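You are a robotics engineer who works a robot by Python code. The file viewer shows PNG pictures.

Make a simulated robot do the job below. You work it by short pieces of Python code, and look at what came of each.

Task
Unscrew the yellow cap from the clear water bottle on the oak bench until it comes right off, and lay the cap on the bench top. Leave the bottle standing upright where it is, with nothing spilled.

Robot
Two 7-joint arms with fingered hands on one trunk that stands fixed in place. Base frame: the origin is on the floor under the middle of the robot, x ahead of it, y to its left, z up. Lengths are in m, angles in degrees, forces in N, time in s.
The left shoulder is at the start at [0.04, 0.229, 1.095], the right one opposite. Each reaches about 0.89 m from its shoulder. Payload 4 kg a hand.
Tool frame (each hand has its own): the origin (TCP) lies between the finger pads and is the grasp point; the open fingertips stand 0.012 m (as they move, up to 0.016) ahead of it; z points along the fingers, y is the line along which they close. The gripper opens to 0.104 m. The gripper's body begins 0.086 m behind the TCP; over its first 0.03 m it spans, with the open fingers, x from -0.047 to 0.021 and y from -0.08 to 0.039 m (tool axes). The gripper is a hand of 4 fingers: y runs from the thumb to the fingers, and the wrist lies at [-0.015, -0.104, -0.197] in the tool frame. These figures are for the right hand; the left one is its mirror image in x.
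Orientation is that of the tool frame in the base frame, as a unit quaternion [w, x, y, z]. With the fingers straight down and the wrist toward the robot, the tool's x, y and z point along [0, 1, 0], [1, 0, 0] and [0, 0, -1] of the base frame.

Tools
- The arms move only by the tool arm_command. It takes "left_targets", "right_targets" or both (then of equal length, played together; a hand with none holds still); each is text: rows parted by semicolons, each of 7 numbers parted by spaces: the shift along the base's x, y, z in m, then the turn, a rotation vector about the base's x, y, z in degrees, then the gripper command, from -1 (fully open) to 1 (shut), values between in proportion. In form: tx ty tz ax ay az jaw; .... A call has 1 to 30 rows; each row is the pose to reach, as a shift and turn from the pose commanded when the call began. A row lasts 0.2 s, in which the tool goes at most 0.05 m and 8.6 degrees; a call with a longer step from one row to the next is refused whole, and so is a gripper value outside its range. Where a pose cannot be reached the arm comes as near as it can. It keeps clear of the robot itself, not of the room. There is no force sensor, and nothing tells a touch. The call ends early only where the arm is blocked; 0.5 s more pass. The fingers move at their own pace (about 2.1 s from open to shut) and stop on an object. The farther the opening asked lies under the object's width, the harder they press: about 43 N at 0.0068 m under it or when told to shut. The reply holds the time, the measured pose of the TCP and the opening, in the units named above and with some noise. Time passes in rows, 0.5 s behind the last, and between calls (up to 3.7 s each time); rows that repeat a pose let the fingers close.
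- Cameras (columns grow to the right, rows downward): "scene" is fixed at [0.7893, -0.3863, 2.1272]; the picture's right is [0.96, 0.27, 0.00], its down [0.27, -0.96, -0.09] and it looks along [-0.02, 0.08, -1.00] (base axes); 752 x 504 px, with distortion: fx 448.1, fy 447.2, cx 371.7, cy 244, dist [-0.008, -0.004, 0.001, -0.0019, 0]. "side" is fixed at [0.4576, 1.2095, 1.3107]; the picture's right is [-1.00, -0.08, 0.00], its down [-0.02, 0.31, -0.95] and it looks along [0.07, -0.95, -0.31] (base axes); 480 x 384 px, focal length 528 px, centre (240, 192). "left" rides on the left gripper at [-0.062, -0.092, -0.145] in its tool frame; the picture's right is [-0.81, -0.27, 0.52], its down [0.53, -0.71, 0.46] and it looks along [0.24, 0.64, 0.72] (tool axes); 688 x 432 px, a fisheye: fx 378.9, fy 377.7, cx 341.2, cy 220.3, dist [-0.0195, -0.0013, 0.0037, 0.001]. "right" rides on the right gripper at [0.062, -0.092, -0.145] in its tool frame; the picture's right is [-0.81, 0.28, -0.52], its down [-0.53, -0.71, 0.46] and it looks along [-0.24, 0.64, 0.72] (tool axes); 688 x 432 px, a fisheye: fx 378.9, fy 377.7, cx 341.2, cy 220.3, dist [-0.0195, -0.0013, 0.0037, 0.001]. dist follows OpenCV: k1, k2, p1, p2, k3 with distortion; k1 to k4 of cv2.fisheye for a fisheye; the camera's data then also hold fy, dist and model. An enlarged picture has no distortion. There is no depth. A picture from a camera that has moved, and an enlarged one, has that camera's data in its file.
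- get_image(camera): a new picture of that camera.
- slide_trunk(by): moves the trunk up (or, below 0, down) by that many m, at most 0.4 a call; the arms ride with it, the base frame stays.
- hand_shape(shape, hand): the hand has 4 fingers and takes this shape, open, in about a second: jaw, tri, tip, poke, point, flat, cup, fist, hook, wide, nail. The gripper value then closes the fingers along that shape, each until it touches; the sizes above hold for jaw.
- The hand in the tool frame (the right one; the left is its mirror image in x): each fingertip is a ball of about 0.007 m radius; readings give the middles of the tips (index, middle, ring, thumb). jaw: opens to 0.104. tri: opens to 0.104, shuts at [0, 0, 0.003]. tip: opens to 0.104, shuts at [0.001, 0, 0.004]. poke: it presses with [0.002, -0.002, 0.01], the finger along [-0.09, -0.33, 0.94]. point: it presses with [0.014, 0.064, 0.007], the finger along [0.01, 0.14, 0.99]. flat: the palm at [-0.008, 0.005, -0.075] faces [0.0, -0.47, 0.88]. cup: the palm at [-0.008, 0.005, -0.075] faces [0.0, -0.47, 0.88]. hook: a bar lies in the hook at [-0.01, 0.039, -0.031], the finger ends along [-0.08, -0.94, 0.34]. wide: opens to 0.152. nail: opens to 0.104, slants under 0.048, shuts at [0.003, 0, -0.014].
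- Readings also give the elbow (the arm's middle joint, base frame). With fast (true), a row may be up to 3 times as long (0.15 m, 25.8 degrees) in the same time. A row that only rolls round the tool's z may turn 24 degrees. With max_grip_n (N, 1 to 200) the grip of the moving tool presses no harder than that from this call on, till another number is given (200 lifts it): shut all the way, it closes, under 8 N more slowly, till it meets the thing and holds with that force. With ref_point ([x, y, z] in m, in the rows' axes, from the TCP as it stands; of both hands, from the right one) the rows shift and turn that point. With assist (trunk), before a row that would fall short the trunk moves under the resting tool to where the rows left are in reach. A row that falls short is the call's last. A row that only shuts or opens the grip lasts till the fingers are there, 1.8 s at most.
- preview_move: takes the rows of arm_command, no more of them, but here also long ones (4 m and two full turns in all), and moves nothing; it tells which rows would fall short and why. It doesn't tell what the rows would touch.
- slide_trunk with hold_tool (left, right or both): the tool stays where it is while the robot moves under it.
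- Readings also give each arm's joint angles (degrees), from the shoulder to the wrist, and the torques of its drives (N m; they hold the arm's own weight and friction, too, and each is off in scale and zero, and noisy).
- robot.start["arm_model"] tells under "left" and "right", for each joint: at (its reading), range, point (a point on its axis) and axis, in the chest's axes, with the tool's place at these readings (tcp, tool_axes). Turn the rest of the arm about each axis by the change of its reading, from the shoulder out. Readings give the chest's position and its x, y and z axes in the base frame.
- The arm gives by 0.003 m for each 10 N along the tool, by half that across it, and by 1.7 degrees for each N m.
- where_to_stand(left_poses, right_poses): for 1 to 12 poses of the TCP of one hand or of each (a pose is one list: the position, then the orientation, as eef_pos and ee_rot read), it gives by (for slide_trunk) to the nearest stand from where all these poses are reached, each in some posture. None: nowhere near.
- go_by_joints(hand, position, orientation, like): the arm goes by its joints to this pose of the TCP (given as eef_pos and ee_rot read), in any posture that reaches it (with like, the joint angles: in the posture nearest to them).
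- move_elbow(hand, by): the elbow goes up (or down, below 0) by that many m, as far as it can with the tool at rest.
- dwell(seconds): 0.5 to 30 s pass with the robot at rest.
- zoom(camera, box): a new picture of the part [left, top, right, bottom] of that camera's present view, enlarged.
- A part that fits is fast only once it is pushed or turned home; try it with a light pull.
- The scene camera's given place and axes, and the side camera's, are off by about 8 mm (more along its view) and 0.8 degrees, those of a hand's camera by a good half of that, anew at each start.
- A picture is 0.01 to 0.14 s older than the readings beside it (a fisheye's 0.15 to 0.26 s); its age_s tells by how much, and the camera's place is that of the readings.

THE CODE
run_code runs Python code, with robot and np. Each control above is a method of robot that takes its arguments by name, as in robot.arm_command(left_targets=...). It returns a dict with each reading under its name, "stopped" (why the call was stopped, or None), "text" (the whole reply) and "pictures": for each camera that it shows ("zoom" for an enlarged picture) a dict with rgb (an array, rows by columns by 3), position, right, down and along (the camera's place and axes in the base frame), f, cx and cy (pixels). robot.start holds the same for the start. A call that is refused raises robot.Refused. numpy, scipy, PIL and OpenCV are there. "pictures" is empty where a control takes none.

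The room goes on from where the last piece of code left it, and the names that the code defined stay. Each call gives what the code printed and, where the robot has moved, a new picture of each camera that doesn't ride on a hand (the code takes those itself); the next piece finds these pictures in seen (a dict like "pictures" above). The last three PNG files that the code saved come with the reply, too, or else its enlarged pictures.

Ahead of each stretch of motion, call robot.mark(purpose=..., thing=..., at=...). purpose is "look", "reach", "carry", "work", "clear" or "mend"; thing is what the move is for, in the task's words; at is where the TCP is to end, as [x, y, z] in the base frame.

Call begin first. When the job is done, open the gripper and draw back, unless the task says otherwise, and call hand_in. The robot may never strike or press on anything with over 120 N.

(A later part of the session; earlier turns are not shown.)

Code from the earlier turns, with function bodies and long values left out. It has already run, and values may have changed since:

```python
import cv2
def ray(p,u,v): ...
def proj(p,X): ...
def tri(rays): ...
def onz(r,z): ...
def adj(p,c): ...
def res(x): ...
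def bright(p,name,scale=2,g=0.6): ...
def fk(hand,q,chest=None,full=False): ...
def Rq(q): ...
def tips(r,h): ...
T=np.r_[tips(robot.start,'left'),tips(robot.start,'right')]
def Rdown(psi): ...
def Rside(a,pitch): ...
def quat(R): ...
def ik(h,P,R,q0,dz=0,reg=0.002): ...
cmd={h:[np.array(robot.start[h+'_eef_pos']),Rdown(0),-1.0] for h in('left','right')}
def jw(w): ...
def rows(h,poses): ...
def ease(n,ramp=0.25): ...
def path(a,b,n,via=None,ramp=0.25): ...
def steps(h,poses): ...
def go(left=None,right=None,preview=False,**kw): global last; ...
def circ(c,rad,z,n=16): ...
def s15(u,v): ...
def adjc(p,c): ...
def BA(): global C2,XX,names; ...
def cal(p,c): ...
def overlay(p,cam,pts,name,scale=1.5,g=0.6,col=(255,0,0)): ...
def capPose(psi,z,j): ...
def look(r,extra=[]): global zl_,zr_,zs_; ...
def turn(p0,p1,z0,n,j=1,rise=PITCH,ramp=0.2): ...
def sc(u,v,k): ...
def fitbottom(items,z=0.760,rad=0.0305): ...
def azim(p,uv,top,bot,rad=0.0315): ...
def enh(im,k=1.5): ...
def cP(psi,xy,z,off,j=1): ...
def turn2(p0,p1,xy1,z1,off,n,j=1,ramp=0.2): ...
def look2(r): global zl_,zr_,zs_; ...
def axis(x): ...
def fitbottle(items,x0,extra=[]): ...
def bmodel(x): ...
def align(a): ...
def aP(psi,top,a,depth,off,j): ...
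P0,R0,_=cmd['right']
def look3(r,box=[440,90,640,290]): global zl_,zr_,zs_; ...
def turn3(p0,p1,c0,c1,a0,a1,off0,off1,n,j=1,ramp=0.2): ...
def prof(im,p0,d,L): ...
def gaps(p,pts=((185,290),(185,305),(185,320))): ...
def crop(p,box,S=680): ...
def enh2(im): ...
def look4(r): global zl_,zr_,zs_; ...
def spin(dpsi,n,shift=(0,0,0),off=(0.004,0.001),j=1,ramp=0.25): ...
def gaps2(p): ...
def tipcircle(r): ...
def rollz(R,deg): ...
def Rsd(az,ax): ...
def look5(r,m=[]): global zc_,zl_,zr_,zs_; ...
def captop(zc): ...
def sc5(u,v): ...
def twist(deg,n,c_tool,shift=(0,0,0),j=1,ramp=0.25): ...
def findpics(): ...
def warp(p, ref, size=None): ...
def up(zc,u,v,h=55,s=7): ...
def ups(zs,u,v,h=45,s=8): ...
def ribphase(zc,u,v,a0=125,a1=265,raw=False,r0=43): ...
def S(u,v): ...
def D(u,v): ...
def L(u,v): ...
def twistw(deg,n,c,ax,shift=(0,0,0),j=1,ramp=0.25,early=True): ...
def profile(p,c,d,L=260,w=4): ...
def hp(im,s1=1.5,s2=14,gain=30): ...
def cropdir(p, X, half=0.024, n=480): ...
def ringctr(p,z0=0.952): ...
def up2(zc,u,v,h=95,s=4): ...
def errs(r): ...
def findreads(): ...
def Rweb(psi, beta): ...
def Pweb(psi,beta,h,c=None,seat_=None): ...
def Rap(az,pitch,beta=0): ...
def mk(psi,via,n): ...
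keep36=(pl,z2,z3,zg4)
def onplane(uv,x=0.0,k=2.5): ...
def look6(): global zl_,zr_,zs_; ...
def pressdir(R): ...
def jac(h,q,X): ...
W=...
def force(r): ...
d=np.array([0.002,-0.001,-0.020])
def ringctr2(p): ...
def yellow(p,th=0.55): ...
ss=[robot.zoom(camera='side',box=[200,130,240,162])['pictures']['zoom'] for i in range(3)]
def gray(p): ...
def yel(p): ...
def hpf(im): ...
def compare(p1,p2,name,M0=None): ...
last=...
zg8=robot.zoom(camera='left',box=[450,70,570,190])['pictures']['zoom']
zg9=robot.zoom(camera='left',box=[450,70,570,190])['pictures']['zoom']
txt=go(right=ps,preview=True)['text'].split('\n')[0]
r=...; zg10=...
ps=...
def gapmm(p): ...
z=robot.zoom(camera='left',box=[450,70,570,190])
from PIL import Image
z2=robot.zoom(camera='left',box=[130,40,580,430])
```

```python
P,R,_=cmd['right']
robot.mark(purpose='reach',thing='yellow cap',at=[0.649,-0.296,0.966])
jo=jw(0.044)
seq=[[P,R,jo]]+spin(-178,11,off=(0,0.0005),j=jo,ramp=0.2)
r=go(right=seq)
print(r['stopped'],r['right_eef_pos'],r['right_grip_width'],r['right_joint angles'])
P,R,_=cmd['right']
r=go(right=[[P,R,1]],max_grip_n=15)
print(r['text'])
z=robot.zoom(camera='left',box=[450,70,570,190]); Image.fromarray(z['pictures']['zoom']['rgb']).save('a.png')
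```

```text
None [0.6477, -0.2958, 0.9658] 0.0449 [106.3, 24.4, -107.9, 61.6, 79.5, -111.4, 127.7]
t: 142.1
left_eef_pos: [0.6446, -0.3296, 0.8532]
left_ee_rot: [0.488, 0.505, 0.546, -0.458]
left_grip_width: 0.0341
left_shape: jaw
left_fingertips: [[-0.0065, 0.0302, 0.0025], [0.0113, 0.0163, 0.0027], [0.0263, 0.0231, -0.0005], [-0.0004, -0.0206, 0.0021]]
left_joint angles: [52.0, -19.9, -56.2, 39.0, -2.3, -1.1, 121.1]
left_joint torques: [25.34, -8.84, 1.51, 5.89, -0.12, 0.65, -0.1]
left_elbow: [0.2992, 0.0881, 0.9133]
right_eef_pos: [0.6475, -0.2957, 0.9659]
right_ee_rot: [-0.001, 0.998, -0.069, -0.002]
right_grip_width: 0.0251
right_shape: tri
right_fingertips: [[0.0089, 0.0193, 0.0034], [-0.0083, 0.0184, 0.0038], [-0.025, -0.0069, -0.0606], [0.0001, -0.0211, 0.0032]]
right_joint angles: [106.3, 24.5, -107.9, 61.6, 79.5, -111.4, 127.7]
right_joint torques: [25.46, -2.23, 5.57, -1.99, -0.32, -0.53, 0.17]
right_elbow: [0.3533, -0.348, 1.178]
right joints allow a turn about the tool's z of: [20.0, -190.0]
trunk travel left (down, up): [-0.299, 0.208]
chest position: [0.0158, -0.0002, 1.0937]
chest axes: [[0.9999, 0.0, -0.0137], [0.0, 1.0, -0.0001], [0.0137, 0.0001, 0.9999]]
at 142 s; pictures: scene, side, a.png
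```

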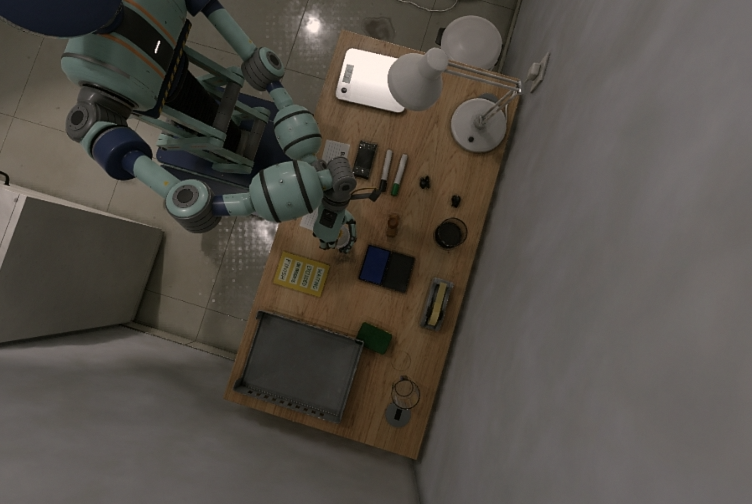

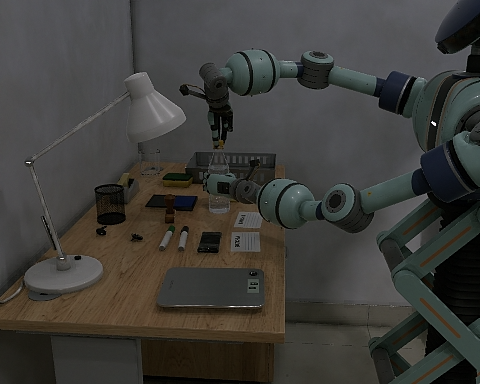

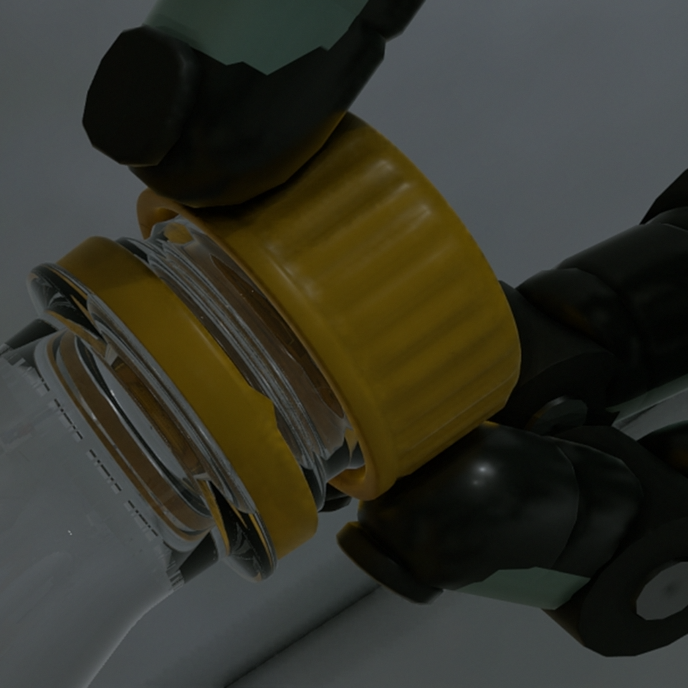

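```python
robot.mark(purpose='work',thing='yellow cap',at=[0.649,-0.296,0.968])
r=go(right=spin(178,12,shift=(0,0,-0.0022),off=(0,0.0005),ramp=0.2))
print(r['text'])
z=robot.zoom(camera='left',box=[450,70,570,190]); Image.fromarray(z['pictures']['zoom']['rgb']).save('a.png')
z2=robot.zoom(camera='left',box=[130,40,580,430]); Image.fromarray(z2['pictures']['zoom']['rgb']).save('b.png')
```

```text
t: 145.0
left_eef_pos: [0.6456, -0.3295, 0.8533]
left_ee_rot: [0.485, 0.506, 0.547, -0.457]
left_grip_width: 0.0339
left_shape: jaw
left_fingertips: [[-0.0063, 0.031, 0.003], [0.0113, 0.0163, 0.0027], [0.0263, 0.0231, -0.0005], [0.0001, -0.0213, 0.0014]]
left_joint angles: [52.5, -19.8, -56.7, 38.7, 8.5, -1.1, 111.0]
left_joint torques: [27.37, -7.83, 2.05, 4.11, -0.08, 0.72, 0.07]
left_elbow: [0.3001, 0.0899, 0.918]
right_eef_pos: [0.647, -0.297, 0.9674]
right_ee_rot: [0.001, 0.085, 0.996, 0.001]
right_grip_width: 0.0226
right_shape: tri
right_fingertips: [[0.0086, 0.018, 0.0037], [-0.0083, 0.0184, 0.0038], [-0.0245, -0.0039, -0.0644], [-0.0005, -0.0199, 0.003]]
right_joint angles: [93.0, 41.2, -79.3, 52.7, 118.3, -86.4, -67.0]
right_joint torques: [24.6, -0.4, 5.56, 0.7, 0.42, -0.59, 0.19]
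right_elbow: [0.3176, -0.4336, 1.1117]
right joints allow a turn about the tool's z of: [200.0, -10.0]
trunk travel left (down, up): [-0.299, 0.208]
chest position: [0.0156, -0.0004, 1.0937]
chest axes: [[0.9999, 0.0, -0.0136], [0.0, 1.0, 0.0002], [0.0136, -0.0002, 0.9999]]
at 145 s; pictures: scene, side, a.png, b.png
```

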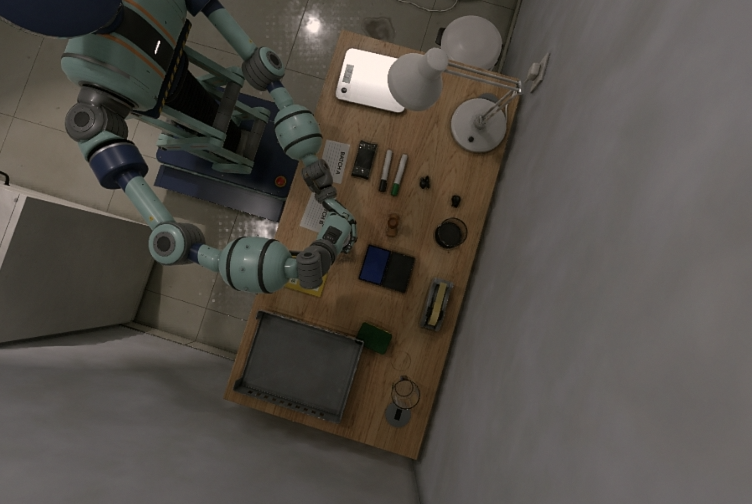

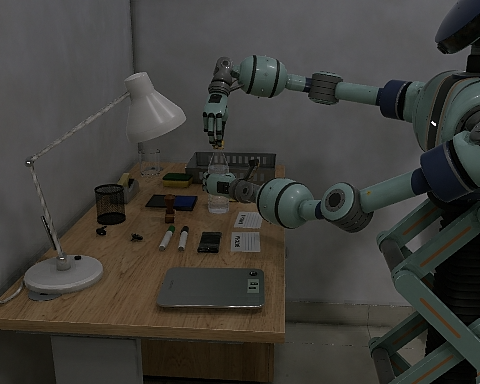

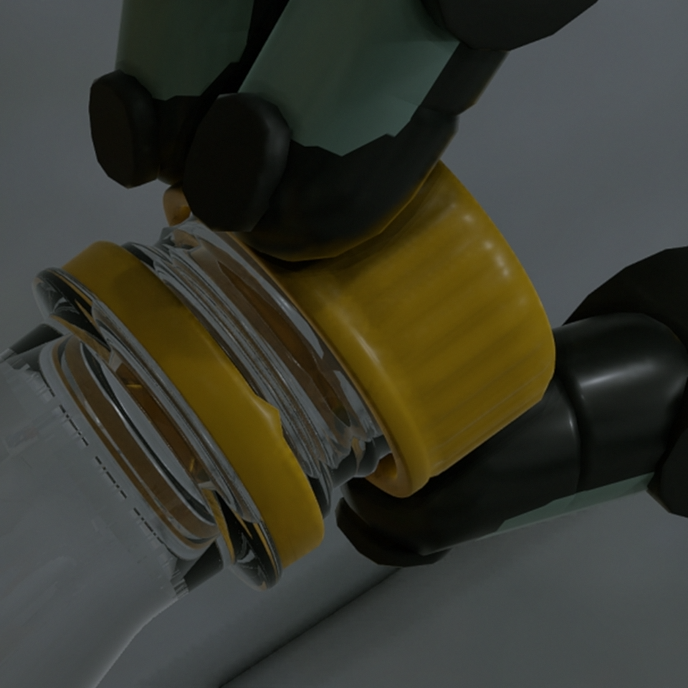

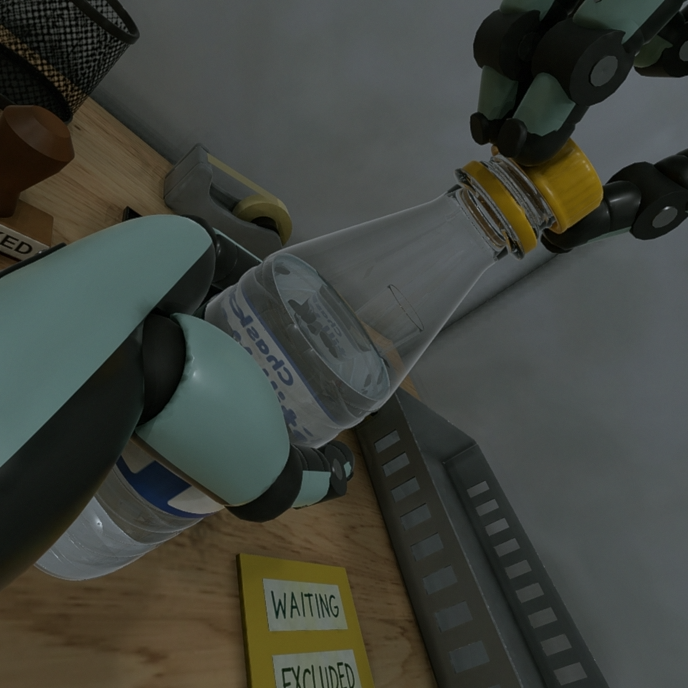

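```python
robot.mark(purpose='work',thing='yellow cap',at=[0.649,-0.296,0.972])
P,R,_=cmd['right']
r=go(right=[[P+[0,0,0.002],R,1],[P+[0,0,0.004],R,1]])
print(r['text'])
z=robot.zoom(camera='left',box=[450,70,570,190]); Image.fromarray(z['pictures']['zoom']['rgb']).save('a.png')
z2=robot.zoom(camera='left',box=[130,40,580,430]); Image.fromarray(z2['pictures']['zoom']['rgb']).save('b.png')
```

```text
t: 145.8
left_eef_pos: [0.6455, -0.3294, 0.8533]
left_ee_rot: [0.485, 0.507, 0.546, -0.458]
left_grip_width: 0.0339
left_shape: jaw
left_fingertips: [[-0.0063, 0.031, 0.003], [0.0111, 0.0162, 0.0041], [0.0263, 0.0231, -0.0005], [0.0001, -0.0213, 0.0014]]
left_joint angles: [52.6, -19.7, -57.2, 38.9, 8.6, -1.2, 111.3]
left_joint torques: [26.04, -8.3, 0.89, 5.26, -0.07, 0.77, 0.24]
left_elbow: [0.2987, 0.0892, 0.9126]
right_eef_pos: [0.6471, -0.2974, 0.9705]
right_ee_rot: [0.002, 0.086, 0.996, -0.002]
right_grip_width: 0.0226
right_shape: tri
right_fingertips: [[0.0086, 0.018, 0.0037], [-0.0083, 0.0184, 0.0038], [-0.0245, -0.0039, -0.0644], [-0.0005, -0.0199, 0.003]]
right_joint angles: [93.5, 41.1, -79.3, 52.7, 118.1, -86.7, -66.5]
right_joint torques: [24.76, -1.13, 6.3, 0.87, 0.39, 0.28, 0.14]
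right_elbow: [0.3196, -0.4316, 1.1151]
right joints allow a turn about the tool's z of: [200.0, -10.0]
trunk travel left (down, up): [-0.299, 0.208]
chest position: [0.0161, -0.0002, 1.0937]
chest axes: [[0.9999, 0.0, -0.014], [0.0, 1.0, 0.0], [0.014, 0.0, 0.9999]]
at 146 s; pictures: scene, side, a.png, b.png
```

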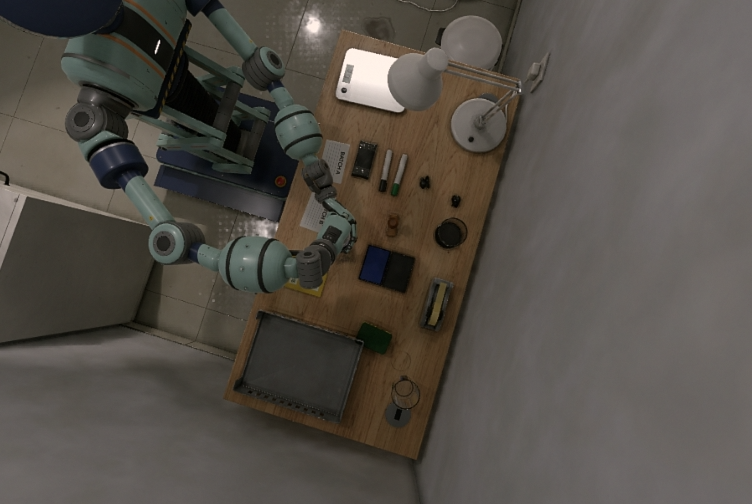

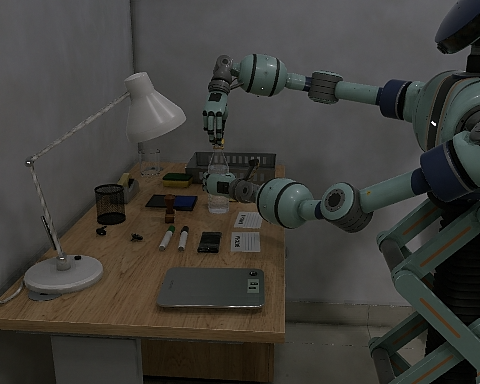

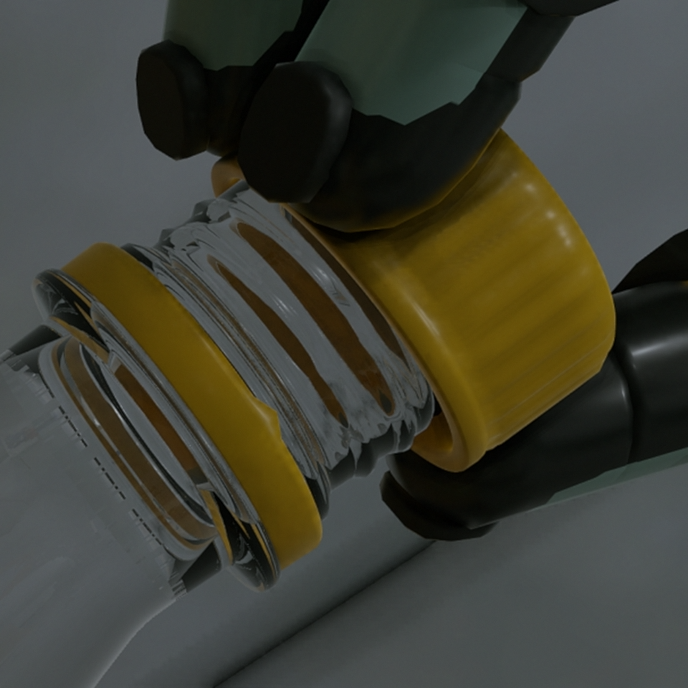

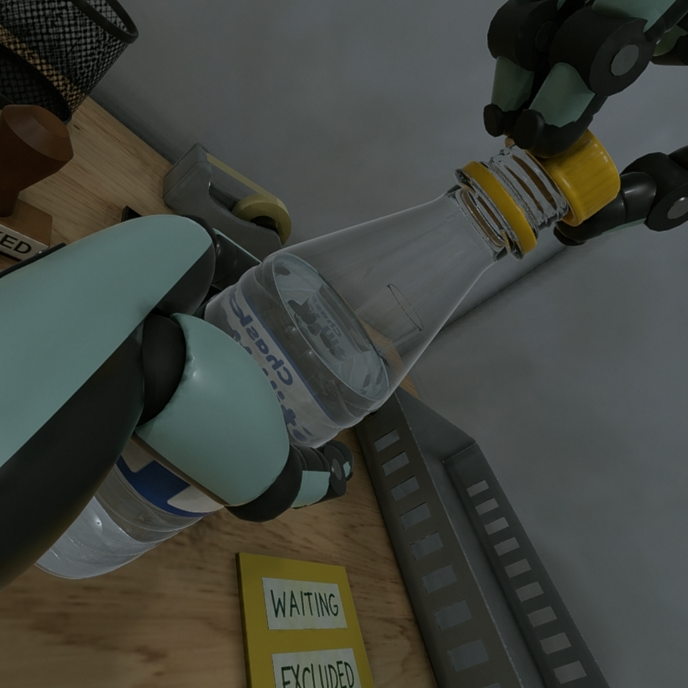

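```python
z=robot.zoom(camera='scene',box=[280,220,420,360]); p=z['pictures']['zoom']
pc=cal(p,'scene')
im=(255*(p['rgb']/255.)**0.7).astype(np.uint8).copy()
for q in [(0.683,-0.45,0.75)]:
    for a in np.linspace(0,2*np.pi,40):
        for rad in (0.0153,0.045):
            u,v=proj(pc,np.array(q)+rad*np.array([np.cos(a),np.sin(a),0]))
            cv2.circle(im,(int(u),int(v)),1,(255,0,0),-1)
Image.fromarray(im).save('a.png')
from scipy.interpolate import CubicSpline, PchipInterpolator
P0,R0,_=cmd['right']
T=np.array([0.683,-0.45,0.770])
W=np.array([P0,P0+[0,0,0.018],P0+[0.003,-0.015,0.034],[0.664,-0.365,1.008],[0.678,-0.425,0.985],[0.683,-0.448,0.92],[0.683,-0.45,0.84],T])
d=np.r_[0,np.cumsum(np.linalg.norm(np.diff(W,axis=0),axis=1))]
f=PchipInterpolator(d,W)
ss=ease(16,0.35)
carry=[]
for s in ss:
    u=np.clip((s*d[-1]-0.02)/(0.24),0,1);u=u*u*(3-2*u)
    carry.append([f(s*d[-1]),Rdown(80-55*u),1])
    print(np.round(carry[-1][0],4),round(80-55*u,1))
print(go(right=carry,preview=True)['text'])
```

```text
Traceback (most recent call last):
  File "code124", line 7, in <module>
    u,v=proj(pc,np.array(q)+rad*np.array([np.cos(a),np.sin(a),0]))
    ^^^
ValueError: not enough values to unpack (expected 2, got 1)
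at 146 s; pictures: 456_zoom.png
```

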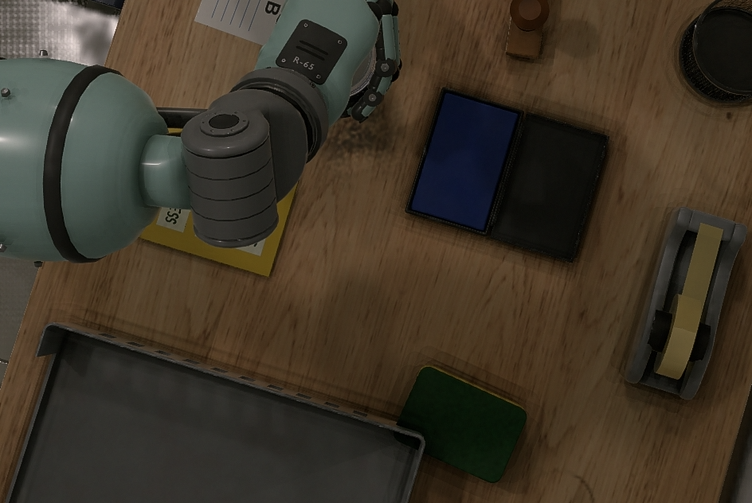

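```python
z=robot.zoom(camera='scene',box=[280,220,420,360]); p=z['pictures']['zoom']
pc=cal(p,'scene')
im=(255*(p['rgb']/255.)**0.7).astype(np.uint8).copy()
T=np.array([0.695,-0.452,0.770])
for q in [(T[0],T[1],0.75)]:
    for a in np.linspace(0,2*np.pi,40):
        for rad in (0.0153,0.045):
            u,v=np.ravel(proj(pc,np.array(q)+rad*np.array([np.cos(a),np.sin(a),0])))
            cv2.circle(im,(int(u),int(v)),1,(255,0,0),-1)
Image.fromarray(im).save('a.png')
from scipy.interpolate import CubicSpline, PchipInterpolator
P0,R0,_=cmd['right']
W=np.array([P0,P0+[0,0,0.018],P0+[0.002,-0.015,0.034],[0.664,-0.365,1.008],[0.685,-0.427,0.985],[0.694,-0.450,0.92],[T[0],T[1],0.84],T])
d=np.r_[0,np.cumsum(np.linalg.norm(np.diff(W,axis=0),axis=1))]
f=PchipInterpolator(d,W)
ss=ease(16,0.35)
carry=[]
for s in ss:
    u=np.clip((s*d[-1]-0.02)/(0.30),0,1);u=u*u*(3-2*u)
    carry.append([f(s*d[-1]),Rdown(80-55*u),1])
    print(np.round(carry[-1][0],4),round(80-55*u,1))
print(go(right=carry,preview=True)['text'])
```

```text
[ 0.6492 -0.2974  0.9757] 80.0
[ 0.6492 -0.2974  0.9857] 80.0
[ 0.6499 -0.3031  1.0006] 79.8
[ 0.6532 -0.3231  1.0069] 78.2
[ 0.6607 -0.353   1.0079] 73.9
[ 0.6715 -0.3889  1.0043] 66.2
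[ 0.6831 -0.4219  0.9893] 56.7
[ 0.6899 -0.4397  0.9635] 46.6
[ 0.6938 -0.4496  0.9248] 37.3
[ 0.6946 -0.4512  0.8885] 29.9
[ 0.695  -0.452   0.8521] 25.6
[ 0.695  -0.452   0.8225] 25.0
[ 0.695  -0.452   0.7995] 25.0
[ 0.695  -0.452   0.7831] 25.0
[ 0.695  -0.452   0.7733] 25.0
[ 0.695 -0.452  0.77 ] 25.0
right hand would fall short: row 7 (row 7: the arm is stretched; short by 0.021 m and 5.0 degrees; another posture of the arm reaches the last pose; with assist the robot looks for a place from which the rows are in reach)
right fingertips at the last pose, as now bent (base frame): [[0.706, -0.436, 0.766], [0.714, -0.452, 0.766], [0.7, -0.476, 0.835], [0.676, -0.461, 0.767]]
at 146 s; pictures: scene, side, a.png
```

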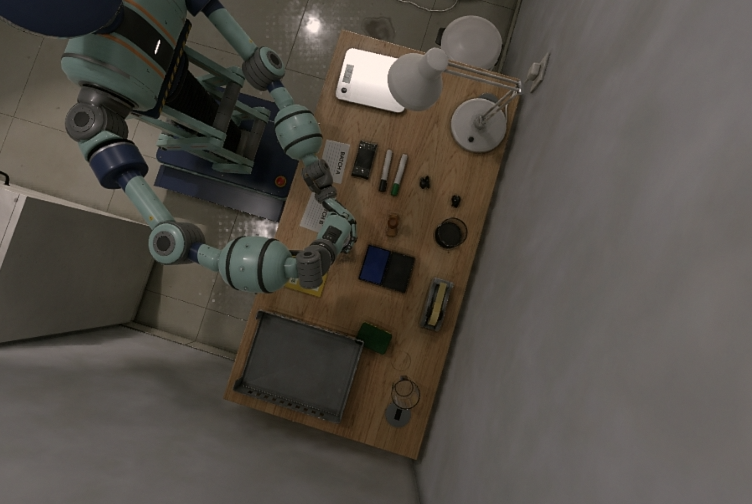

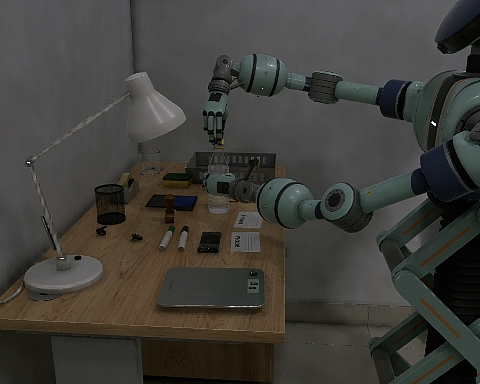

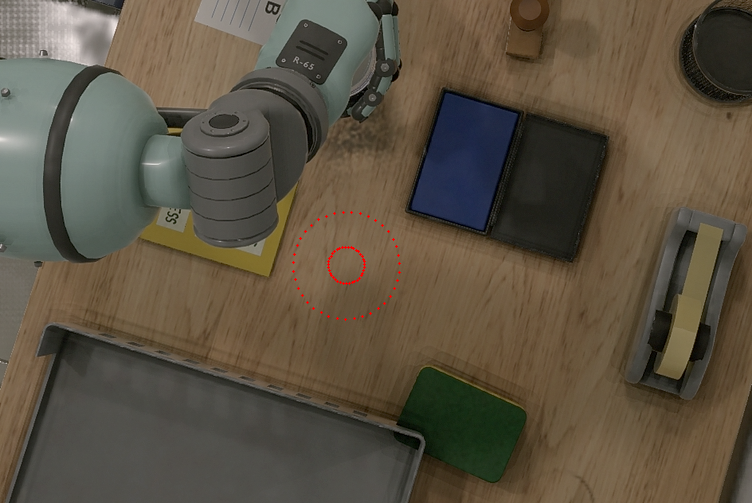

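```python
def mk(T,pe,n=17,L=0.24):
    W=np.array([P0,P0+[0,0,0.018],P0+[0.0,-0.014,0.032],[0.656,-0.365,1.004],[0.675,-0.425,0.98],[T[0]-0.002,T[1]+0.002,0.915],[T[0],T[1],0.84],T])
    d=np.r_[0,np.cumsum(np.linalg.norm(np.diff(W,axis=0),axis=1))]
    f=PchipInterpolator(d,W);out=[]
    ss=ease(n,0.35)
    for i,s in enumerate(ss):
        x=np.clip((i+1-1.5)/11.5,0,1)
        u=np.interp(x,np.linspace(0,1,41),np.r_[0,ease(40,0.2)])
        out.append([f(s*d[-1]),Rdown(80+(pe-80)*u),1])
    return out
for T,pe in (([0.69,-0.45,0.768],8),([0.685,-0.445,0.768],5),([0.69,-0.45,0.768],15)):
    c=mk(np.array(T),pe)
    try: print(T,pe,go(right=c,preview=True)['text'])
    except Exception as e: print(e)
for q in mk(np.array([0.69,-0.45,0.768]),8): print(np.round(q[0],3),round(np.degrees(np.arctan2(q[1][1,1],q[1][0,1])),1))
```

```text
[0.69, -0.45, 0.768] 8 every row is in reach
right fingertips at the last pose, as now bent (base frame): [[0.705, -0.439, 0.764], [0.708, -0.456, 0.764], [0.688, -0.475, 0.833], [0.669, -0.454, 0.765]]
[0.685, -0.445, 0.768] 5 every row is in reach
right fingertips at the last pose, as now bent (base frame): [[0.701, -0.434, 0.764], [0.703, -0.452, 0.764], [0.682, -0.47, 0.833], [0.664, -0.448, 0.765]]
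[0.69, -0.45, 0.768] 15 every row is in reach
right fingertips at the last pose, as now bent (base frame): [[0.703, -0.437, 0.764], [0.709, -0.454, 0.764], [0.691, -0.475, 0.833], [0.669, -0.456, 0.765]]
[ 0.649 -0.297  0.975] 80.0
[ 0.649 -0.297  0.984] 79.5
[ 0.649 -0.301  0.997] 76.1
[ 0.649 -0.318  1.004] 69.4
[ 0.652 -0.344  1.004] 61.6
[ 0.658 -0.376  1.003] 53.8
[ 0.669 -0.41   0.991] 46.0
[ 0.678 -0.431  0.972] 38.1
[ 0.685 -0.444  0.94 ] 30.3
[ 0.688 -0.448  0.905] 22.5
[ 0.69  -0.45   0.871] 14.8
[ 0.69 -0.45  0.84] 9.7
[ 0.69  -0.45   0.814] 8.0
[ 0.69  -0.45   0.794] 8.0
[ 0.69  -0.45   0.779] 8.0
[ 0.69  -0.45   0.771] 8.0
[ 0.69  -0.45   0.768] 8.0
at 146 s; pictures: scene, side
```

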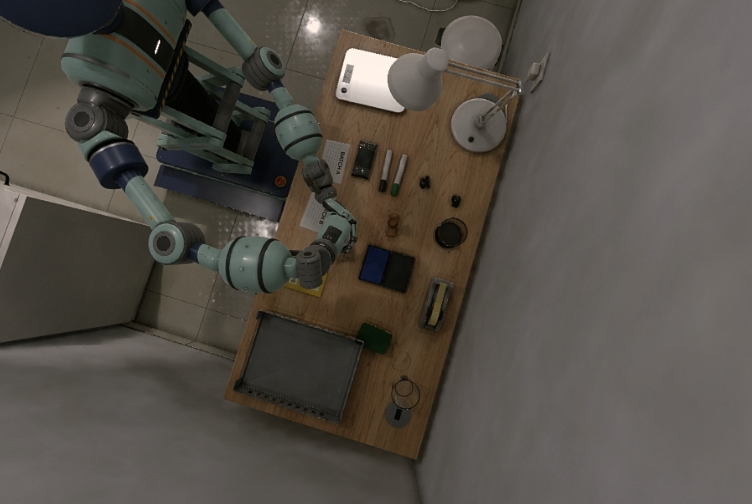

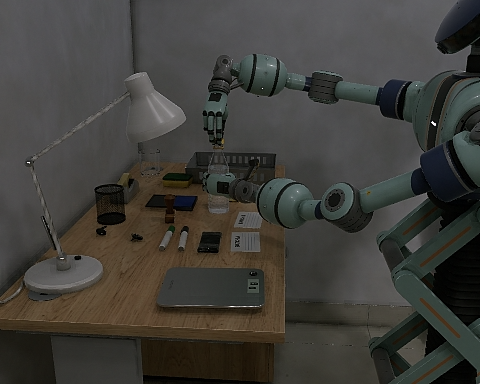

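```python
robot.mark(purpose='carry',thing='yellow cap',at=[0.69,-0.45,0.762])
r=go(right=mk(np.array([0.69,-0.45,0.768]),15))
print(r['text'])
pr=robot.get_image(camera='right')['pictures']['right']; bright(pr,'a.png',1.5)
pl=robot.get_image(camera='left')['pictures']['left']; bright(pl,'b.png',1.5)
u,v=np.ravel(proj(seen['side'] if 'side' in seen else None,np.array([0.69,-0.45,0.76])));print(u,v)
z=robot.zoom(camera='side',box=[170,140,260,220]);bright(z['pictures']['zoom'],'c.png',1.5)
```

```text
t: 150.2
left_eef_pos: [0.6439, -0.3291, 0.8531]
left_ee_rot: [0.483, 0.505, 0.547, -0.46]
left_grip_width: 0.0339
left_shape: jaw
left_fingertips: [[-0.0063, 0.031, 0.003], [0.012, 0.0163, 0.0031], [0.0278, 0.022, -0.0011], [-0.0016, -0.0214, 0.0015]]
left_joint angles: [52.5, -19.5, -57.7, 39.2, 1.2, -1.4, 119.6]
left_joint torques: [26.66, -8.61, 1.73, 6.14, -0.21, 0.91, -0.05]
left_elbow: [0.3025, 0.0932, 0.913]
right_eef_pos: [0.6883, -0.45, 0.7687]
right_ee_rot: [-0.001, 0.609, 0.793, 0.001]
right_grip_width: 0.0227
right_shape: tri
right_fingertips: [[0.0086, 0.018, 0.0037], [-0.0083, 0.0182, 0.0037], [-0.0245, -0.0039, -0.0644], [-0.0001, -0.0195, 0.0033]]
right_joint angles: [77.5, 52.5, -90.2, 56.6, 99.3, -40.4, -16.4]
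right_joint torques: [22.4, 4.52, 6.27, 0.49, 0.08, 0.89, 0.18]
right_elbow: [0.268, -0.4853, 1.0442]
right joints allow a turn about the tool's z of: [110.0, -20.0]
trunk travel left (down, up): [-0.299, 0.208]
chest position: [0.0142, -0.0004, 1.0928]
chest axes: [[0.9999, 0.0, -0.0136], [0.0, 1.0, 0.0001], [0.0136, -0.0001, 0.9999]]
209.31500709631064 194.4981601999863
at 150 s; pictures: scene, side, a.png, b.png, c.png
```

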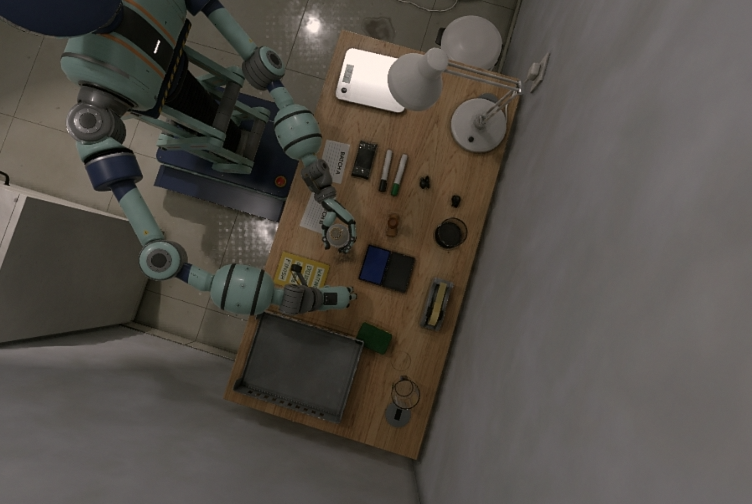

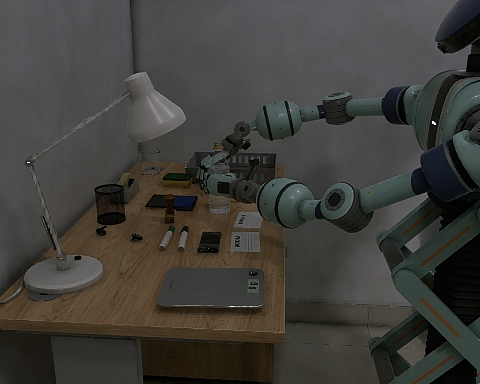

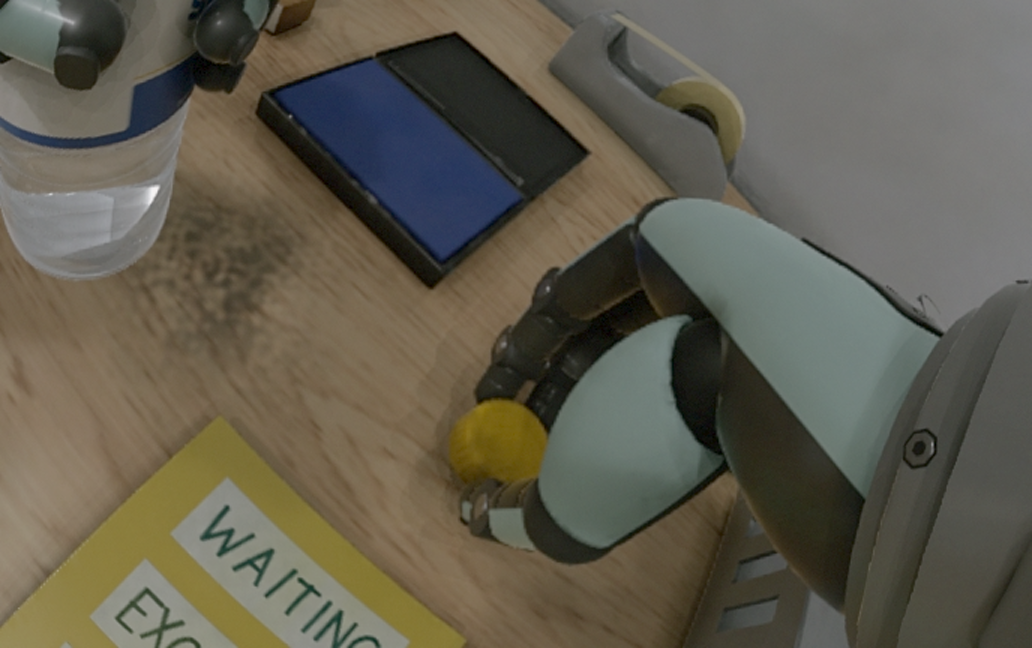

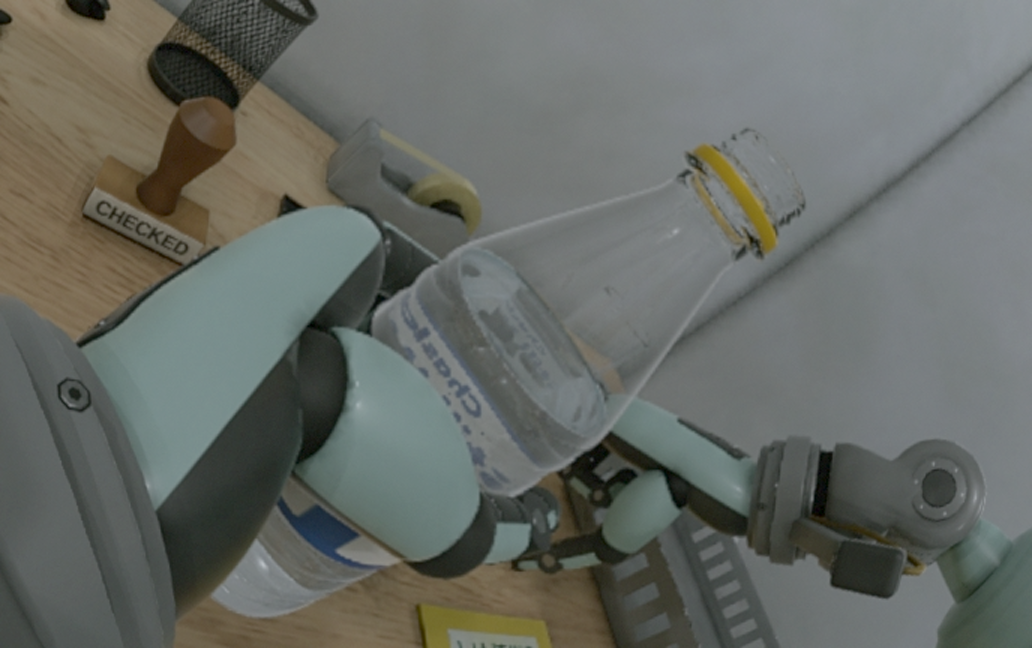

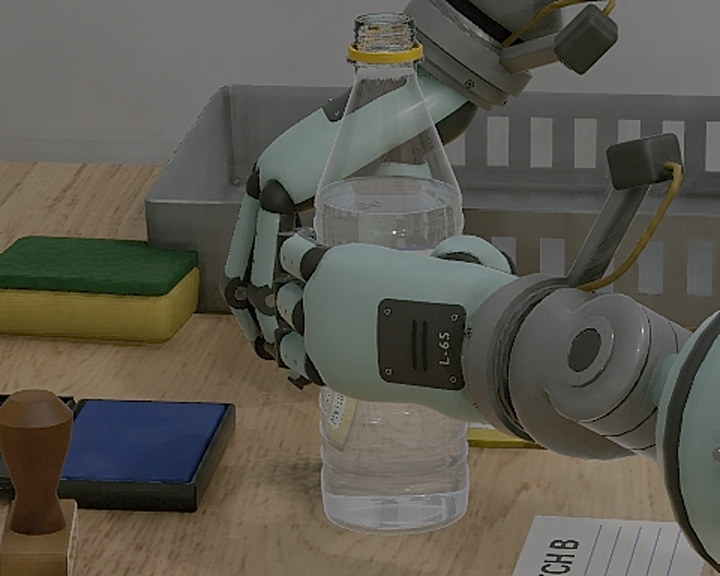

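```python
P,R,_=cmd['right']
r=go(right=[[P+[0,0,-0.004],R,1],[P+[0,0,-0.007],R,1]])
print(r['right_eef_pos'],r['right_fingertips'],r['right_joint torques'])
z=robot.zoom(camera='right',box=[260,220,420,380]);bright(z['pictures']['zoom'],'a.png',1.3)
s0=robot.start['pictures']['scene']['rgb'][215:285,310:390]; s1=robot.get_image(camera='scene')['pictures']['scene']['rgb'][215:285,310:390]
im=np.hstack([s0,s1]);im=(255*(im/255.)**0.6).astype(np.uint8)
Image.fromarray(cv2.resize(im,None,fx=7,fy=7,interpolation=cv2.INTER_CUBIC)).save('b.png')
z=robot.zoom(camera='left',box=[310,320,430,420]);bright(z['pictures']['zoom'],'c.png',1.3)
```

```text
[0.6872, -0.4495, 0.7624] [[0.0086, 0.018, 0.0037], [-0.0083, 0.0182, 0.0037], [-0.0245, -0.0039, -0.0644], [-0.0001, -0.0195, 0.0033]] [21.86, 3.68, 6.18, 0.0, 0.12, 0.69, 0.11]
at 151 s; pictures: scene, side, a.png, b.png, c.png
```

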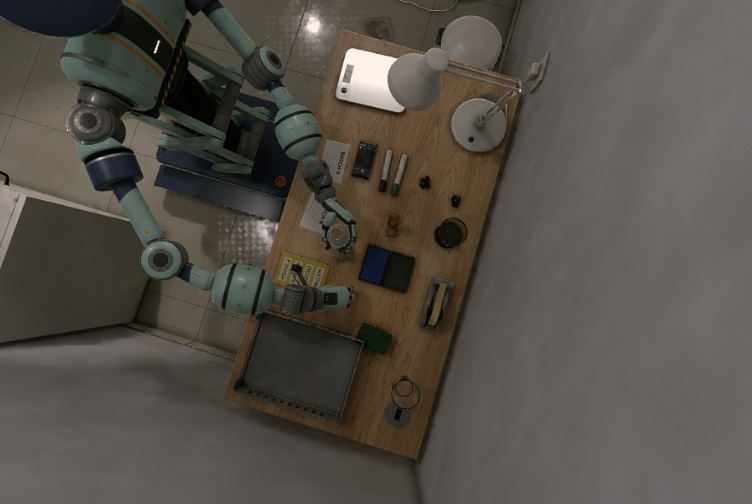

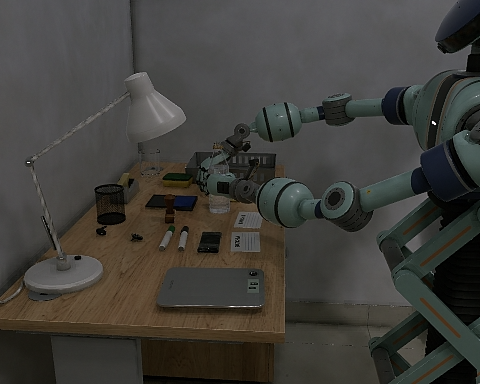

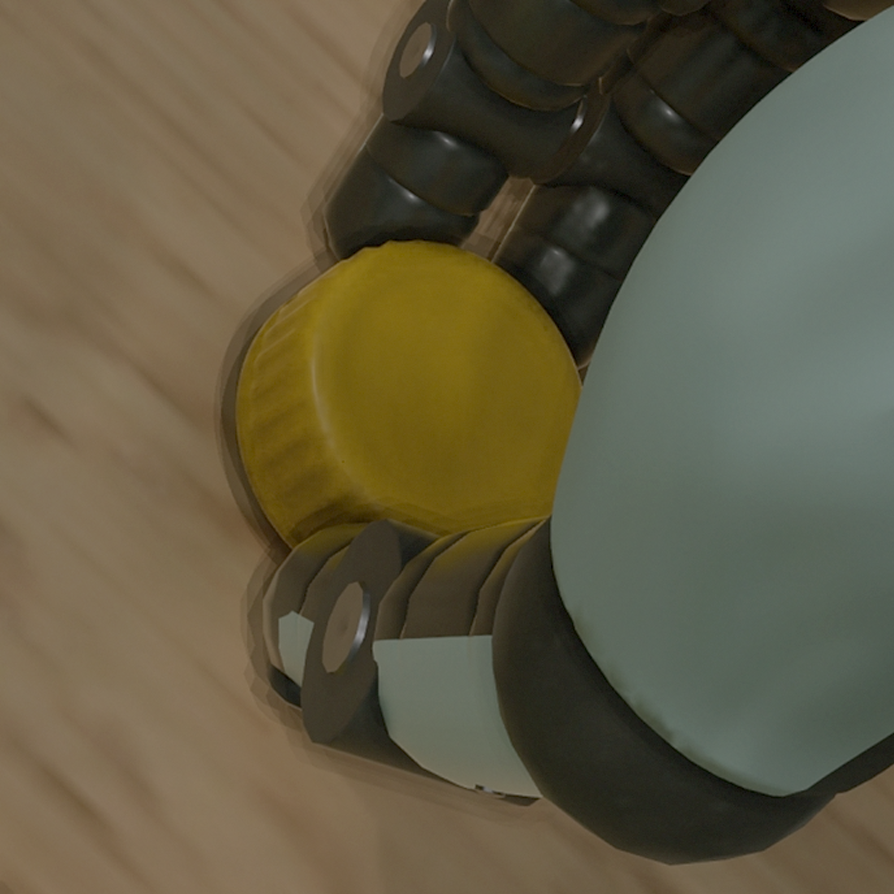

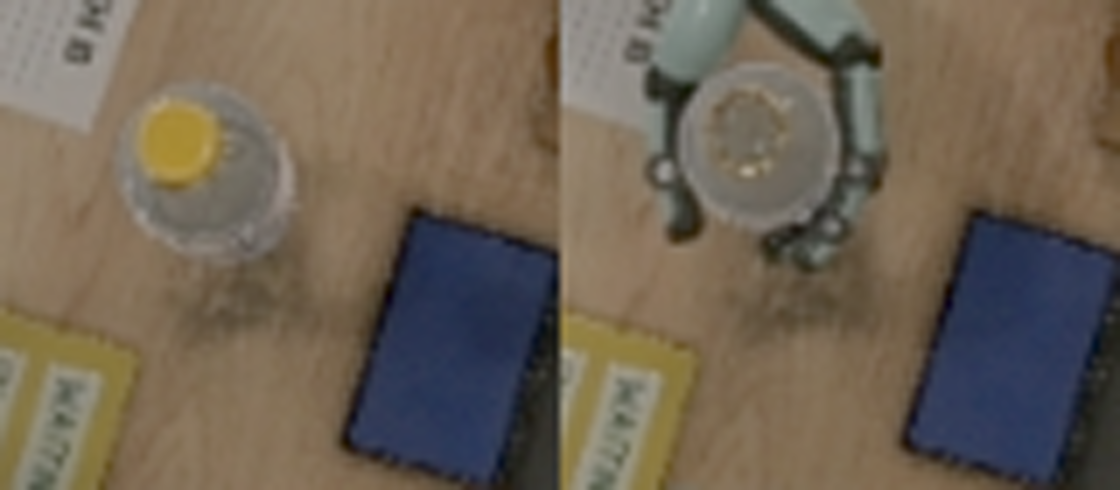

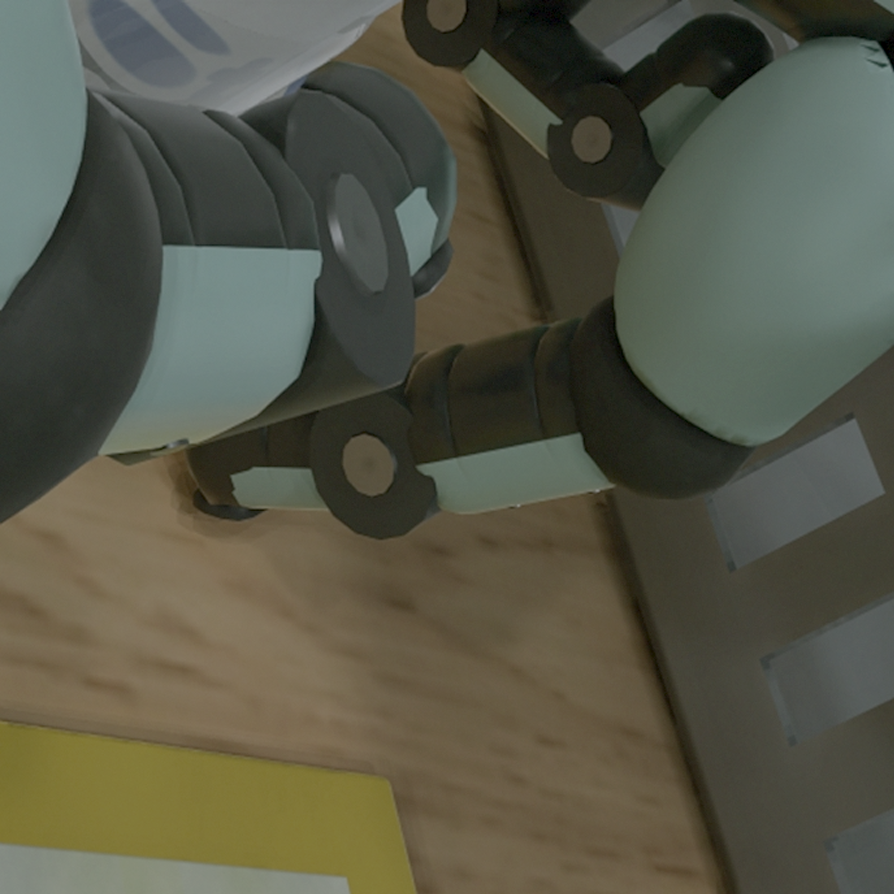

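```python
P,R,_=cmd['right'];PL,RL,_=cmd['left']
jo=jw(0.048)
W=np.array([P,P+[0,0,0.04],P+[-0.025,-0.006,0.11],P+[-0.11,-0.02,0.18]])
d=np.r_[0,np.cumsum(np.linalg.norm(np.diff(W,axis=0),axis=1))];f=PchipInterpolator(d,W)
ss=ease(10,0.35)
rs=[[P,R,jo]]+[[f(s*d[-1]),R,jo] for s in ss]
ls=[[PL,RL,1]]+[[PL,RL,j] for j in np.r_[np.linspace(jw(0.04),-1,8),-1,-1]]
pv=go(left=ls,right=rs,preview=True)['text'];print(pv)
if 'every row' in pv and 'fall short' not in pv:
    robot.mark(purpose='clear',thing='yellow cap and water bottle',at=[float(x) for x in W[-1]])
    r=go(left=ls,right=rs)
    print(r['text'])
    z=robot.zoom(camera='scene',box=[290,195,400,320]);bright(z['pictures']['zoom'],'a.png',1.5)
    z=robot.zoom(camera='side',box=[170,135,270,225]);bright(z['pictures']['zoom'],'b.png',1.5)
    pr=robot.get_image(camera='right')['pictures']['right']; bright(pr,'c.png',1.5)
```

```text
every row is in reach
left fingertips at the last pose, as now bent (base frame): [[0.676, -0.33, 0.857], [0.662, -0.329, 0.841], [0.667, -0.323, 0.824], [0.625, -0.332, 0.853]]
right fingertips at the last pose, as now bent (base frame): [[0.593, -0.457, 0.937], [0.598, -0.473, 0.937], [0.581, -0.495, 1.006], [0.559, -0.475, 0.938]]
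t: 154.5
left_eef_pos: [0.6462, -0.3285, 0.8517]
left_ee_rot: [0.482, 0.506, 0.547, -0.46]
left_grip_width: 0.0937
left_shape: jaw
left_fingertips: [[-0.0066, 0.0588, 0.003], [0.0115, 0.058, 0.0033], [0.0281, 0.0593, 0.0001], [0.0, -0.0581, 0.001]]
left_joint angles: [52.8, -19.7, -57.9, 38.3, 1.3, -0.9, 119.6]
left_joint torques: [26.07, -8.92, 1.39, 6.0, -0.25, 0.96, 0.01]
left_elbow: [0.3036, 0.089, 0.9174]
right_eef_pos: [0.5805, -0.4701, 0.9413]
right_ee_rot: [0.0, 0.609, 0.793, -0.003]
right_grip_width: 0.0484
right_shape: tri
right_fingertips: [[0.0076, 0.0312, 0.0039], [-0.0079, 0.0305, 0.0043], [-0.0247, -0.0066, -0.0545], [0.0001, -0.0329, 0.0028]]
right_joint angles: [94.2, 75.3, -87.0, 88.9, 91.4, -59.5, -1.5]
right_joint torques: [15.53, -2.13, 7.92, -0.11, 0.14, 0.82, 0.08]
right_elbow: [0.157, -0.5528, 1.1043]
left joints allow a turn about the tool's z of: [0.0, -20.0]
right joints allow a turn about the tool's z of: [170.0, -80.0]
trunk travel left (down, up): [-0.3, 0.207]
chest position: [0.0156, -0.001, 1.095]
chest axes: [[0.9999, 0.0, -0.0136], [0.0, 1.0, 0.0001], [0.0136, -0.0001, 0.9999]]
at 156 s; pictures: scene, side, a.png, b.png, c.png
```

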